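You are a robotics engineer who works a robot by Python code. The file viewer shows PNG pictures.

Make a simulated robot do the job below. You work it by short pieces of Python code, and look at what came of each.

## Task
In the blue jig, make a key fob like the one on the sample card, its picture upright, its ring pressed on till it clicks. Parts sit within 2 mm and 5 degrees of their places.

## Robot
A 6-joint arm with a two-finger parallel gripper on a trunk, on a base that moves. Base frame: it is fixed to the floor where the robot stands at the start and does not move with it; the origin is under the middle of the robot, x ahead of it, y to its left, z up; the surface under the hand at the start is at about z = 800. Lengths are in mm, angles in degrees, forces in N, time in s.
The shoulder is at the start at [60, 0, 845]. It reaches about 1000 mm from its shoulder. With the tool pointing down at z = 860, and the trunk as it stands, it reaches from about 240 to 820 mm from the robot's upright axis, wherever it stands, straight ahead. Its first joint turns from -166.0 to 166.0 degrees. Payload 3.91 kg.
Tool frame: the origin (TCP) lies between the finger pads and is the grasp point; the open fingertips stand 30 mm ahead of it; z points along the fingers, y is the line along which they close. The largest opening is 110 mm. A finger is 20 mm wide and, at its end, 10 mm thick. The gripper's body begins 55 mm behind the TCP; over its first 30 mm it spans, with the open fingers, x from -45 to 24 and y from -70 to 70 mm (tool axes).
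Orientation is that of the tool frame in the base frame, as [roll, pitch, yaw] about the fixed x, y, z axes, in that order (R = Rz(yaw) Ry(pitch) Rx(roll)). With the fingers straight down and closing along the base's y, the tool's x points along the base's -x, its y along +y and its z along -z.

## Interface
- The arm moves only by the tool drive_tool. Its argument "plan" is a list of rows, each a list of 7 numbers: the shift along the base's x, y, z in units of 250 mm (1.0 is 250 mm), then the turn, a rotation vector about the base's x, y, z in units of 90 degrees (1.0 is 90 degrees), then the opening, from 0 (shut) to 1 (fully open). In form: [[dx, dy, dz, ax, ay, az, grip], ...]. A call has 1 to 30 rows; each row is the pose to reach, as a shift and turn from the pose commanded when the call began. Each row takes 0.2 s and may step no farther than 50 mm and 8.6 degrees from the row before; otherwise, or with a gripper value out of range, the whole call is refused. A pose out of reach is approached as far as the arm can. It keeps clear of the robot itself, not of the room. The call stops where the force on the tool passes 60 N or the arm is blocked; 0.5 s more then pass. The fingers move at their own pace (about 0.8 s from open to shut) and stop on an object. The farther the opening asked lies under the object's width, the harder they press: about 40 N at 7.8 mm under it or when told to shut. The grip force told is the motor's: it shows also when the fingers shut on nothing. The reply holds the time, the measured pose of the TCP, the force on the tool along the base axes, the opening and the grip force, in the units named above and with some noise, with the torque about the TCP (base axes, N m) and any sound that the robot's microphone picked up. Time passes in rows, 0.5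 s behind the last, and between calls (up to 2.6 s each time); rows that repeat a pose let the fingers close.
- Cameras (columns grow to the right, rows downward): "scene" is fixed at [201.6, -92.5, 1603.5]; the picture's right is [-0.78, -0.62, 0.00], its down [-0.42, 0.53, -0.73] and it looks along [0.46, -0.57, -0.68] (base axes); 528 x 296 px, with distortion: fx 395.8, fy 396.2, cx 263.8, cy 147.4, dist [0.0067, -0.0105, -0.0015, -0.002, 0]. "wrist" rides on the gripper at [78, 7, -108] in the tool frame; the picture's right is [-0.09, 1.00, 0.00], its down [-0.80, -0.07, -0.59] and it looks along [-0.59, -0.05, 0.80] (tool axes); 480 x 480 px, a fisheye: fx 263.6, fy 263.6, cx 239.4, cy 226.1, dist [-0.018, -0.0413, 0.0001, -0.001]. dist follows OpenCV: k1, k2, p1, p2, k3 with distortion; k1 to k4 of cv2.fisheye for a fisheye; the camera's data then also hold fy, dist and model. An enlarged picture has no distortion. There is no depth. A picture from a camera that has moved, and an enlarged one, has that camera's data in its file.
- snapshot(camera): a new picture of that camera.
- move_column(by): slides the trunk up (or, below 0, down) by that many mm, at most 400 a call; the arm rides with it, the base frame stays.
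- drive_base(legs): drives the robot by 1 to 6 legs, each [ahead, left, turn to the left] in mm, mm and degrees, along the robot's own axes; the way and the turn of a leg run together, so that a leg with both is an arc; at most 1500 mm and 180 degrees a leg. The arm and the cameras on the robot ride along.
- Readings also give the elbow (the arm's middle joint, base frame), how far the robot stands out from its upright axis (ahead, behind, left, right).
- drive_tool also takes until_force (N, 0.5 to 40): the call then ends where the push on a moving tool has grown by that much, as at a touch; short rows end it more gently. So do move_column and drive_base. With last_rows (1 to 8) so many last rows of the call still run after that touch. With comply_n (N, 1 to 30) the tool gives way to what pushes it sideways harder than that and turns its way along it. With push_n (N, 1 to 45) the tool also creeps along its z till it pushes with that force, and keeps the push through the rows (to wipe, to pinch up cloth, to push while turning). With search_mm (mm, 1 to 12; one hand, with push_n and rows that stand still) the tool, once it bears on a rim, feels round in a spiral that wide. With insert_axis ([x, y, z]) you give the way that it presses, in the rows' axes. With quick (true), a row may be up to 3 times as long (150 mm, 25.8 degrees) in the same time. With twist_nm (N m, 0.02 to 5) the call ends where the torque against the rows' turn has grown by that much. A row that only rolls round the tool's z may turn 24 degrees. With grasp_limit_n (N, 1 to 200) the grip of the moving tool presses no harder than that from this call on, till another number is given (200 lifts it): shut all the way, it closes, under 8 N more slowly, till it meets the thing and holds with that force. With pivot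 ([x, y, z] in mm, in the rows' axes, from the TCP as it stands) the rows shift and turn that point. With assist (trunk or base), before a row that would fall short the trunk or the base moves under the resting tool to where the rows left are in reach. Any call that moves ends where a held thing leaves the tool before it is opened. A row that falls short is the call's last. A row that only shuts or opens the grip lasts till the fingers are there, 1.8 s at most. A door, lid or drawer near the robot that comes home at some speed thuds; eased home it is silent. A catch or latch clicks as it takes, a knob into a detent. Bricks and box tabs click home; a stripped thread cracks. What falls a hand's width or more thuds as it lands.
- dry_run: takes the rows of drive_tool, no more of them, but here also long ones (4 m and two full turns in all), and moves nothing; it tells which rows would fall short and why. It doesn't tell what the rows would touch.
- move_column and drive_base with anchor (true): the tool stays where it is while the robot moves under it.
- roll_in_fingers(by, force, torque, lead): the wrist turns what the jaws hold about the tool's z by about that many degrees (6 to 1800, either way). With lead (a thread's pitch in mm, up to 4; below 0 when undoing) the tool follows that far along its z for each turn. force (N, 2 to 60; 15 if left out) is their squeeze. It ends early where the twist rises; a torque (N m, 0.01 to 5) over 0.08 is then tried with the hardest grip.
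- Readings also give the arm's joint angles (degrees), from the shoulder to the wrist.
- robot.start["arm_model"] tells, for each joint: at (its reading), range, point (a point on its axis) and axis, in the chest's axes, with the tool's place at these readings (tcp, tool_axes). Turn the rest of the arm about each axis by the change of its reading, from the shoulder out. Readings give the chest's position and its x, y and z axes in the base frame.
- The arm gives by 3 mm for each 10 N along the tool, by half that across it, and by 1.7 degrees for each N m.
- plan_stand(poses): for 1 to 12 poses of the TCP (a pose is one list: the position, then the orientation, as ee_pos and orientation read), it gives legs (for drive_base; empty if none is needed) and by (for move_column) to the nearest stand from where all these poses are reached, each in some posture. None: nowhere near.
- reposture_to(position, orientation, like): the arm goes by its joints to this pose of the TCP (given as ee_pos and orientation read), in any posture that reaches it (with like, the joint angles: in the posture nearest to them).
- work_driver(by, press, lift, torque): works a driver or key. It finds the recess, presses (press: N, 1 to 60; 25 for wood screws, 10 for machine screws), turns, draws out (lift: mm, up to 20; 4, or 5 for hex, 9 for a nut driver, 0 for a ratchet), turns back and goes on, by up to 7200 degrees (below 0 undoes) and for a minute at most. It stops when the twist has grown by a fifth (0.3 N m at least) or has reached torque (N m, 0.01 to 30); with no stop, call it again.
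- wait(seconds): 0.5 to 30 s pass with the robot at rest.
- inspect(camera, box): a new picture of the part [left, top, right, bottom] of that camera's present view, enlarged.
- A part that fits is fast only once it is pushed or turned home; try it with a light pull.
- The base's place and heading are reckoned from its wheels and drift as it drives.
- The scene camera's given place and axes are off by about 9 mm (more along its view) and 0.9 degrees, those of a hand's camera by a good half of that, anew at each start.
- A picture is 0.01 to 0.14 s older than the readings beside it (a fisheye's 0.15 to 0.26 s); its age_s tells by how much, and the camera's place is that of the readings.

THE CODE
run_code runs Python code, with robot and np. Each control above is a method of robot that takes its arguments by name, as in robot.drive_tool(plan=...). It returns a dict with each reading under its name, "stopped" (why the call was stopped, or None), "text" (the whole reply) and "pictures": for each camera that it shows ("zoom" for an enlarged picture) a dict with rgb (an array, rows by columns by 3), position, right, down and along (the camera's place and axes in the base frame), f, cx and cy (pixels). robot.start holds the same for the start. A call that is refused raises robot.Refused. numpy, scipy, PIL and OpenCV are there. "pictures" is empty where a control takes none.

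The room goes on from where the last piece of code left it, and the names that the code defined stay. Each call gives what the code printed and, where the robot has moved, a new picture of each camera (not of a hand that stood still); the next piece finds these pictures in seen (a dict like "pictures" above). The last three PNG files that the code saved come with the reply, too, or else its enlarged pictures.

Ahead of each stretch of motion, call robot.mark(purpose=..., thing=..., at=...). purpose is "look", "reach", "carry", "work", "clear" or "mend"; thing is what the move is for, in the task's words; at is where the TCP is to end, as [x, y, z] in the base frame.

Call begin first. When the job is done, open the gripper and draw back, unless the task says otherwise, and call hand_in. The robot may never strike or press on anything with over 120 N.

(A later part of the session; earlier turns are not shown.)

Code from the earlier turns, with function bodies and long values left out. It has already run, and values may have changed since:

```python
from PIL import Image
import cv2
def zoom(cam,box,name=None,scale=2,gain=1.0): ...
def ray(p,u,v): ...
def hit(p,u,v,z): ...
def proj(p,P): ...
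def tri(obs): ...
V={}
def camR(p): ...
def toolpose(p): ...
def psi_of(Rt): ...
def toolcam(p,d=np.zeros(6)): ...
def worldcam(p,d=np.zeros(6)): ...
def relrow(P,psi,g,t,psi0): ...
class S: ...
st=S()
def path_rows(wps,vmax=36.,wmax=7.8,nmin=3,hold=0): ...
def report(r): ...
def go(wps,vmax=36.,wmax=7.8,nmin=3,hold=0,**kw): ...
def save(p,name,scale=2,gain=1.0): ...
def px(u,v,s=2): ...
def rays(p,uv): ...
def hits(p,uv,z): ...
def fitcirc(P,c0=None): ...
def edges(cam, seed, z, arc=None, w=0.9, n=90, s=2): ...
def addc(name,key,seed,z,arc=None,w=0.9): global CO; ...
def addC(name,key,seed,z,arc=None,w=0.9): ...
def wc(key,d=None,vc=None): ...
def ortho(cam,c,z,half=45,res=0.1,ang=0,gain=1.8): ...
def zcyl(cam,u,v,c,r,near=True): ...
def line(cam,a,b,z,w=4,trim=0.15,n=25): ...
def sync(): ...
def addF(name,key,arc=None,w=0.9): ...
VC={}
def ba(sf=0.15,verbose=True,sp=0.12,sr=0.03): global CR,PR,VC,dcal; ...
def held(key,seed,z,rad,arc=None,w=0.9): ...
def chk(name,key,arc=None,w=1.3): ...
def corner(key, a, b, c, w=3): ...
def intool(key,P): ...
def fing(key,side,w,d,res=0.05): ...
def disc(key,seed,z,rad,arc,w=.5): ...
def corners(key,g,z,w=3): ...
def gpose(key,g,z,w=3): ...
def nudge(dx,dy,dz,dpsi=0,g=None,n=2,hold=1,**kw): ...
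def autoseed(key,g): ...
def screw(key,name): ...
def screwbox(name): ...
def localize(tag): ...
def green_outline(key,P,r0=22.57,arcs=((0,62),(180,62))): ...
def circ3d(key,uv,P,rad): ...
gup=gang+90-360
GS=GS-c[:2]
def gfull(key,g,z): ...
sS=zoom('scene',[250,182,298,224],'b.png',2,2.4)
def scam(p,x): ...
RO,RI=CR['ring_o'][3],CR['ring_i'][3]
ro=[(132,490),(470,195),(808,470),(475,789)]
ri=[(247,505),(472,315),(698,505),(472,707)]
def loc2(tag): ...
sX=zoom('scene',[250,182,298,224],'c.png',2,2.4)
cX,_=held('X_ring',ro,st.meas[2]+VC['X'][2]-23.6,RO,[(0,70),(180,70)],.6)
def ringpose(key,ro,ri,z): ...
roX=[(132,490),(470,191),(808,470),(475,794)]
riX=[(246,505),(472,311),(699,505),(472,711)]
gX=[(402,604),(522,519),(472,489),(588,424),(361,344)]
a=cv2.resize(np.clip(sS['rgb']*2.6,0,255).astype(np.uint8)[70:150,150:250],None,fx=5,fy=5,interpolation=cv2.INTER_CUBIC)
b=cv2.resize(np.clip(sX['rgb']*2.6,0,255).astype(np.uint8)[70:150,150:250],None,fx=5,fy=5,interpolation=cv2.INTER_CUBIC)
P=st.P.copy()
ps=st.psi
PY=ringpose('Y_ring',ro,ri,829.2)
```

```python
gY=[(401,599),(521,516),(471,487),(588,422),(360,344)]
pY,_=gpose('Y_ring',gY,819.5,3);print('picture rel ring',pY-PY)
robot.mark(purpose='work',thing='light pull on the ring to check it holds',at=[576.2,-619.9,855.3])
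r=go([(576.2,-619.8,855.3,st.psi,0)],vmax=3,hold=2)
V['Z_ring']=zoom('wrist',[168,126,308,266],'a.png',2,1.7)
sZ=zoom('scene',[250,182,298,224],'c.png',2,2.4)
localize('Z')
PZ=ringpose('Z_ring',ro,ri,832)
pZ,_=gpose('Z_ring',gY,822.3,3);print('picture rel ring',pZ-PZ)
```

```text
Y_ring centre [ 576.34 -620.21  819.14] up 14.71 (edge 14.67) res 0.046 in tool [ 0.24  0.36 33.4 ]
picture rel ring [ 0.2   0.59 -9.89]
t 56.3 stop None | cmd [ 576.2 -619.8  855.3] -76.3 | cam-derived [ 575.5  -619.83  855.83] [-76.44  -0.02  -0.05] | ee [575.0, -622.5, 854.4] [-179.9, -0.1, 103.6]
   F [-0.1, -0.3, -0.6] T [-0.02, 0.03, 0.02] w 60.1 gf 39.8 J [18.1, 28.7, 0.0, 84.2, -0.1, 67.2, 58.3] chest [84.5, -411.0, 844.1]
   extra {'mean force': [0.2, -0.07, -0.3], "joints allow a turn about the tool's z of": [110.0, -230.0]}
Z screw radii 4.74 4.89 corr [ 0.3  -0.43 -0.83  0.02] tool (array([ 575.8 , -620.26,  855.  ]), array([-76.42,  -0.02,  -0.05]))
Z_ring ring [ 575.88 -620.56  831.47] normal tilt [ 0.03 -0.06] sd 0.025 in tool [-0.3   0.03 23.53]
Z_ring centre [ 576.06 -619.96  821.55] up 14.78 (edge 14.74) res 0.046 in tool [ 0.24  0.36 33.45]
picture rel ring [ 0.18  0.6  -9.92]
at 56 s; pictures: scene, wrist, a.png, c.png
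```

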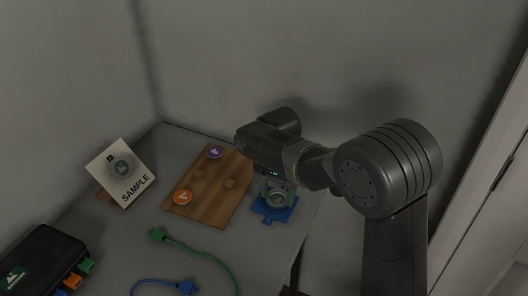

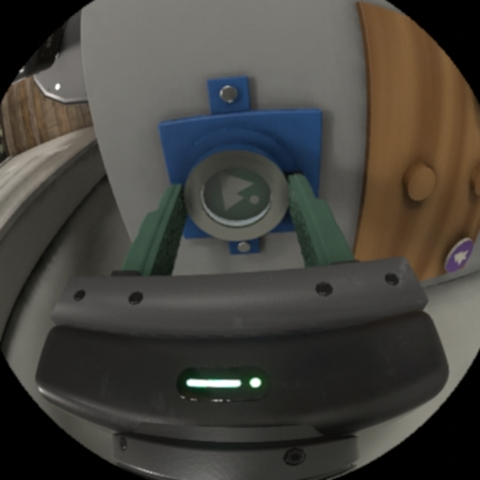

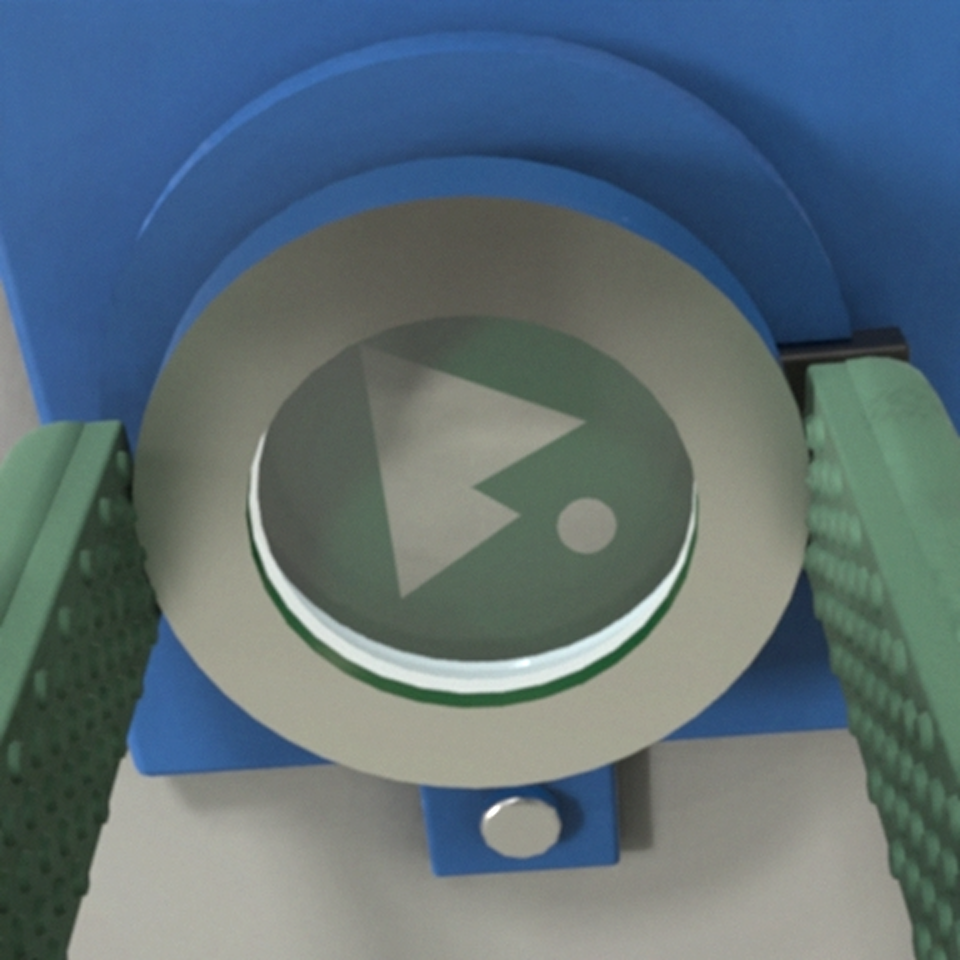

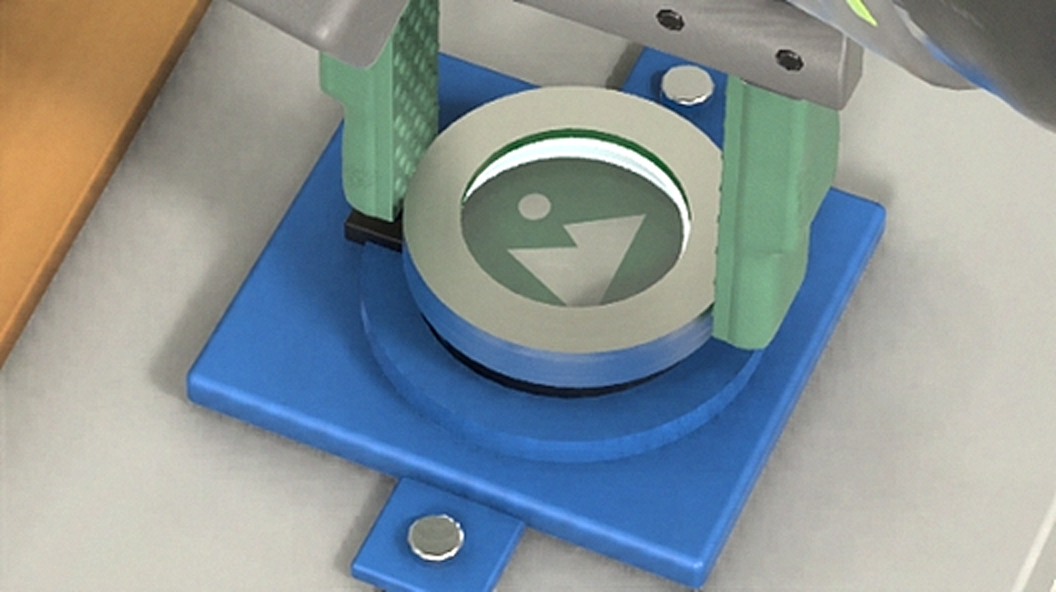

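```python
robot.mark(purpose='carry',thing='finished key fob down into the blue jig',at=[576.2,-619.9,852.6])
P=st.P.copy()
r=go([(P[0]+.2,P[1]+.3,P[2]-3.6,st.psi,0)],vmax=1.5,until_force=2.5)
robot.mark(purpose='clear',thing='finished key fob in the blue jig',at=[560,-600,990])
r=robot.drive_tool(plan=[[0,0,0,0,0,0,74/110]]);st.g=74;st.P=np.array([576.1,-620,852.]);report(r)
r=go([(576,-619.5,880,st.psi,88),(560,-600,990,st.psi,110)],vmax=32,hold=2)
```

```text
t 57.9 stop stopped in row 4: the force on the tool changed by as much as was asked; the commanded pose now lies on the row's line, as far along as the tool got | cmd [ 576.4 -619.5  851.7] -76.3 | cam-derived [ 575.63 -618.96  851.05] [-76.39  -0.02  -0.13] | ee [574.9, -619.7, 852.1] [-180.0, -0.1, 103.6]
   F [-0.5, -0.3, 1.9] T [-0.03, -0.01, 0.01] w 60.1 gf 40.1 J [18.0, 28.9, 0.0, 84.4, -0.1, 66.8, 58.4] chest [84.3, -411.0, 844.1]
   extra {"joints allow a turn about the tool's z of": [110.0, -230.0], 'stopped in row 4': "the force on the tool changed by as much as was asked; the commanded pose now lies on the row's line, as far along as the tool got"}
time_s: 57.9
ee_pos: [574.9, -619.7, 852.1]
orientation: [-180.0, -0.1, 103.6]
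ft_force: [-0.5, -0.3, 1.9]
wrist_torque: [-0.03, -0.01, 0.01]
width: 60.1
gripper_force: 40.1
joint angles: [18.0, 28.9, 0.0, 84.4, -0.1, 66.8, 58.4]
elbow: [300.7, -461.5, 1242.4]
joints allow a turn about the tool's z of: [110.0, -230.0]
trunk travel left (down, up): [-260.0, 280.0]
robot x, y, heading: [84.9, -414.4, -0.2]
stands out: [563.0, 280.0, 280.0, 280.0]
chest position: [84.3, -411.0, 844.1]
chest axes: [[1.0, -0.001, -0.0008], [0.001, 1.0, 0.0006], [0.0008, -0.0006, 1.0]]
stopped in row 4: the force on the tool changed by as much as was asked; the commanded pose now lies on the row's line, as far along as the tool got
t 58.5 stop None | cmd [ 576.1 -620.   852. ] -76.3 | cam-derived [ 576.69 -620.56  852.33] [-76.38  -0.09  -0.11] | ee [576.6, -621.0, 852.8] [-179.9, -0.1, 103.6]
   F [0.6, -0.6, -0.1] T [0.0, 0.0, 0.01] w 74.0 gf 0.0 J [18.1, 29.0, 0.0, 84.2, -0.1, 67.0, 58.3] chest [84.4, -411.0, 844.1]
   extra {'mean force': [-0.02, -0.33, 0.58], "joints allow a turn about the tool's z of": [110.0, -230.0]}
t 60.4 stop None | cmd [ 560. -600.  990.] -76.3 | cam-derived [ 560.55 -599.53  990.82] [-76.33  -0.07  -0.11] | ee [560.0, -599.3, 990.0] [-179.9, -0.1, 103.6]
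   F [-0.5, -0.7, -0.2] T [0.0, 0.01, -0.03] w 108.7 gf 0.1 J [16.1, 19.5, 0.0, 73.9, -0.1, 86.7, 60.2] chest [84.3, -410.9, 844.1]
   extra {'mean force': [-0.25, -0.09, 0.56], "joints allow a turn about the tool's z of": [110.0, -230.0]}
at 60 s; pictures: scene, wrist
```

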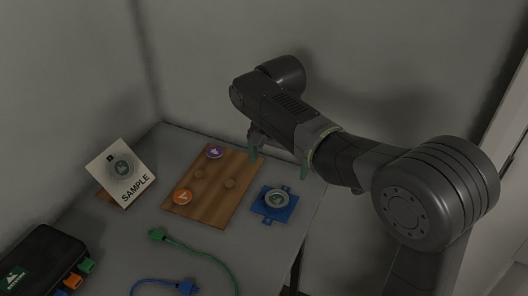

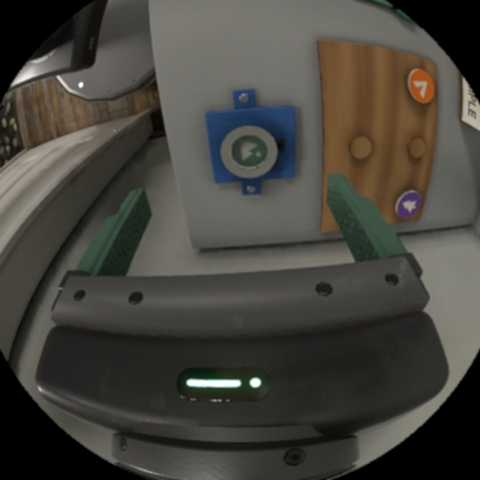

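```python
localize('ZZ')
V['ZZ_ring']=zoom('wrist',[210,110,295,195])
cam=wc('ZZ_ring');cj=CR['jig_i']
Pf=ringpose('ZZ_ring',(cj[0],cj[1],RO),(cj[0],cj[1],RI),829.1)
k=np.exp(1j*np.radians(14.7-gup));q=(GS[:,0]+1j*GS[:,1])*k
g=[tuple(x) for x in proj(cam,np.c_[q.real+Pf[0]+.2,q.imag+Pf[1]+.6,np.full(5,819.2)])*2+.5]
pf,up=gpose('ZZ_ring',g,819.2,3)
print('ring - jig',Pf[:2]-cj[:2],'picture - jig',pf[:2]-cj[:2],'angle to notch',up-13.75)
Image.fromarray(ortho(cam,cj,819.2,50,.125,ang=13.75,gain=1.8)).save('a.png')
zoom('scene',[250,182,298,224],'b.png',2,2.2);_=zoom('scene',[80,130,305,245],'c.png',2,1.9)
```

```text
ZZ screw radii 4.79 4.85 corr [ 0.29  0.12  0.35 -0.07] tool (array([ 560.84, -599.41,  991.16]), array([-76.41,  -0.07,  -0.11]))
ZZ_ring ring [ 576.58 -620.28  829.32] normal tilt [ 0.08 -0.07] sd 0.018 in tool [-23.78  10.72 161.85]
ZZ_ring centre [ 576.82 -619.81  818.84] up 14.79 (edge 14.75) res 0.030 in tool [-23.37  11.09 172.34]
ring - jig [ 0.4  -0.25] picture - jig [0.64 0.22] angle to notch 1.0356854890186895
at 60 s; pictures: a.png, b.png, c.png
```

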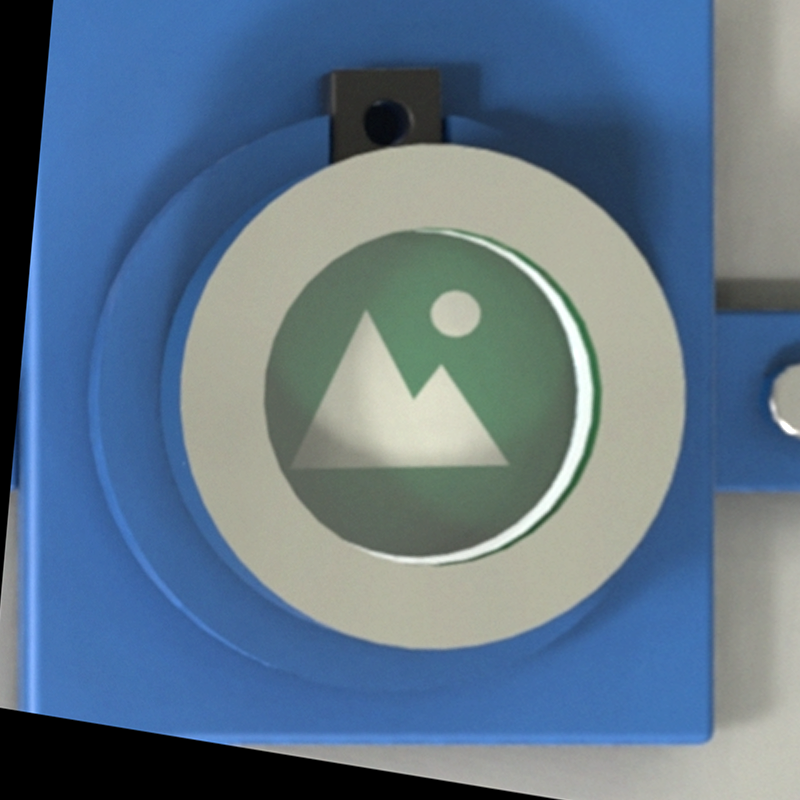

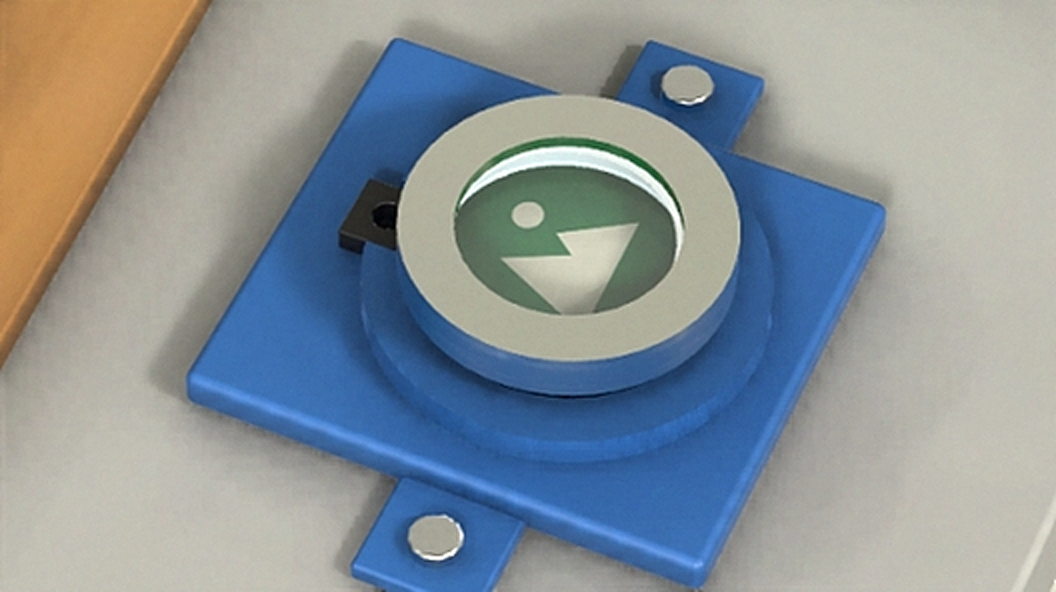

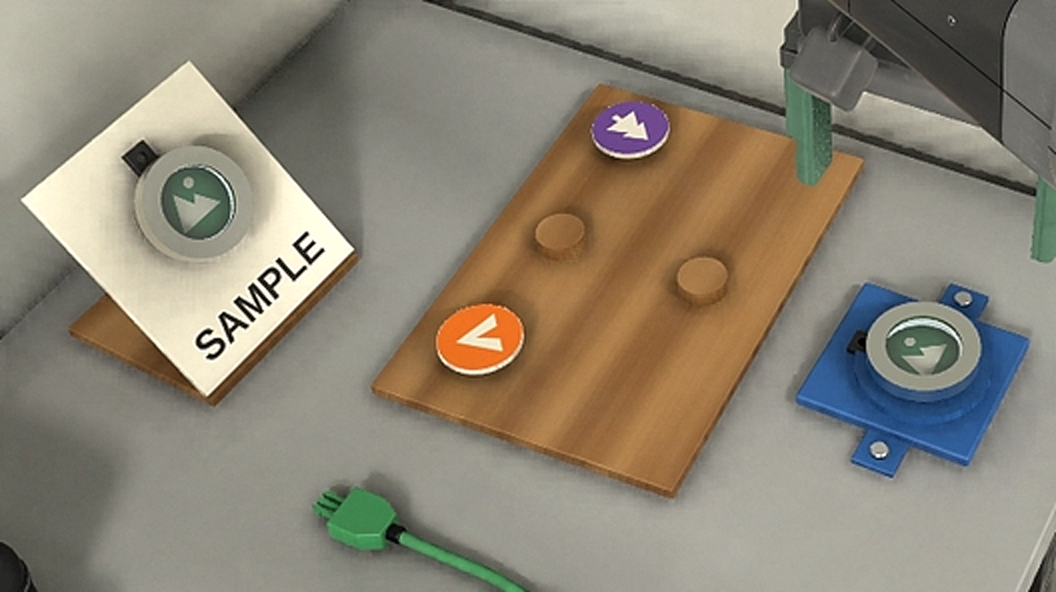

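Request:
hand_in()

```text
Handed in.
```

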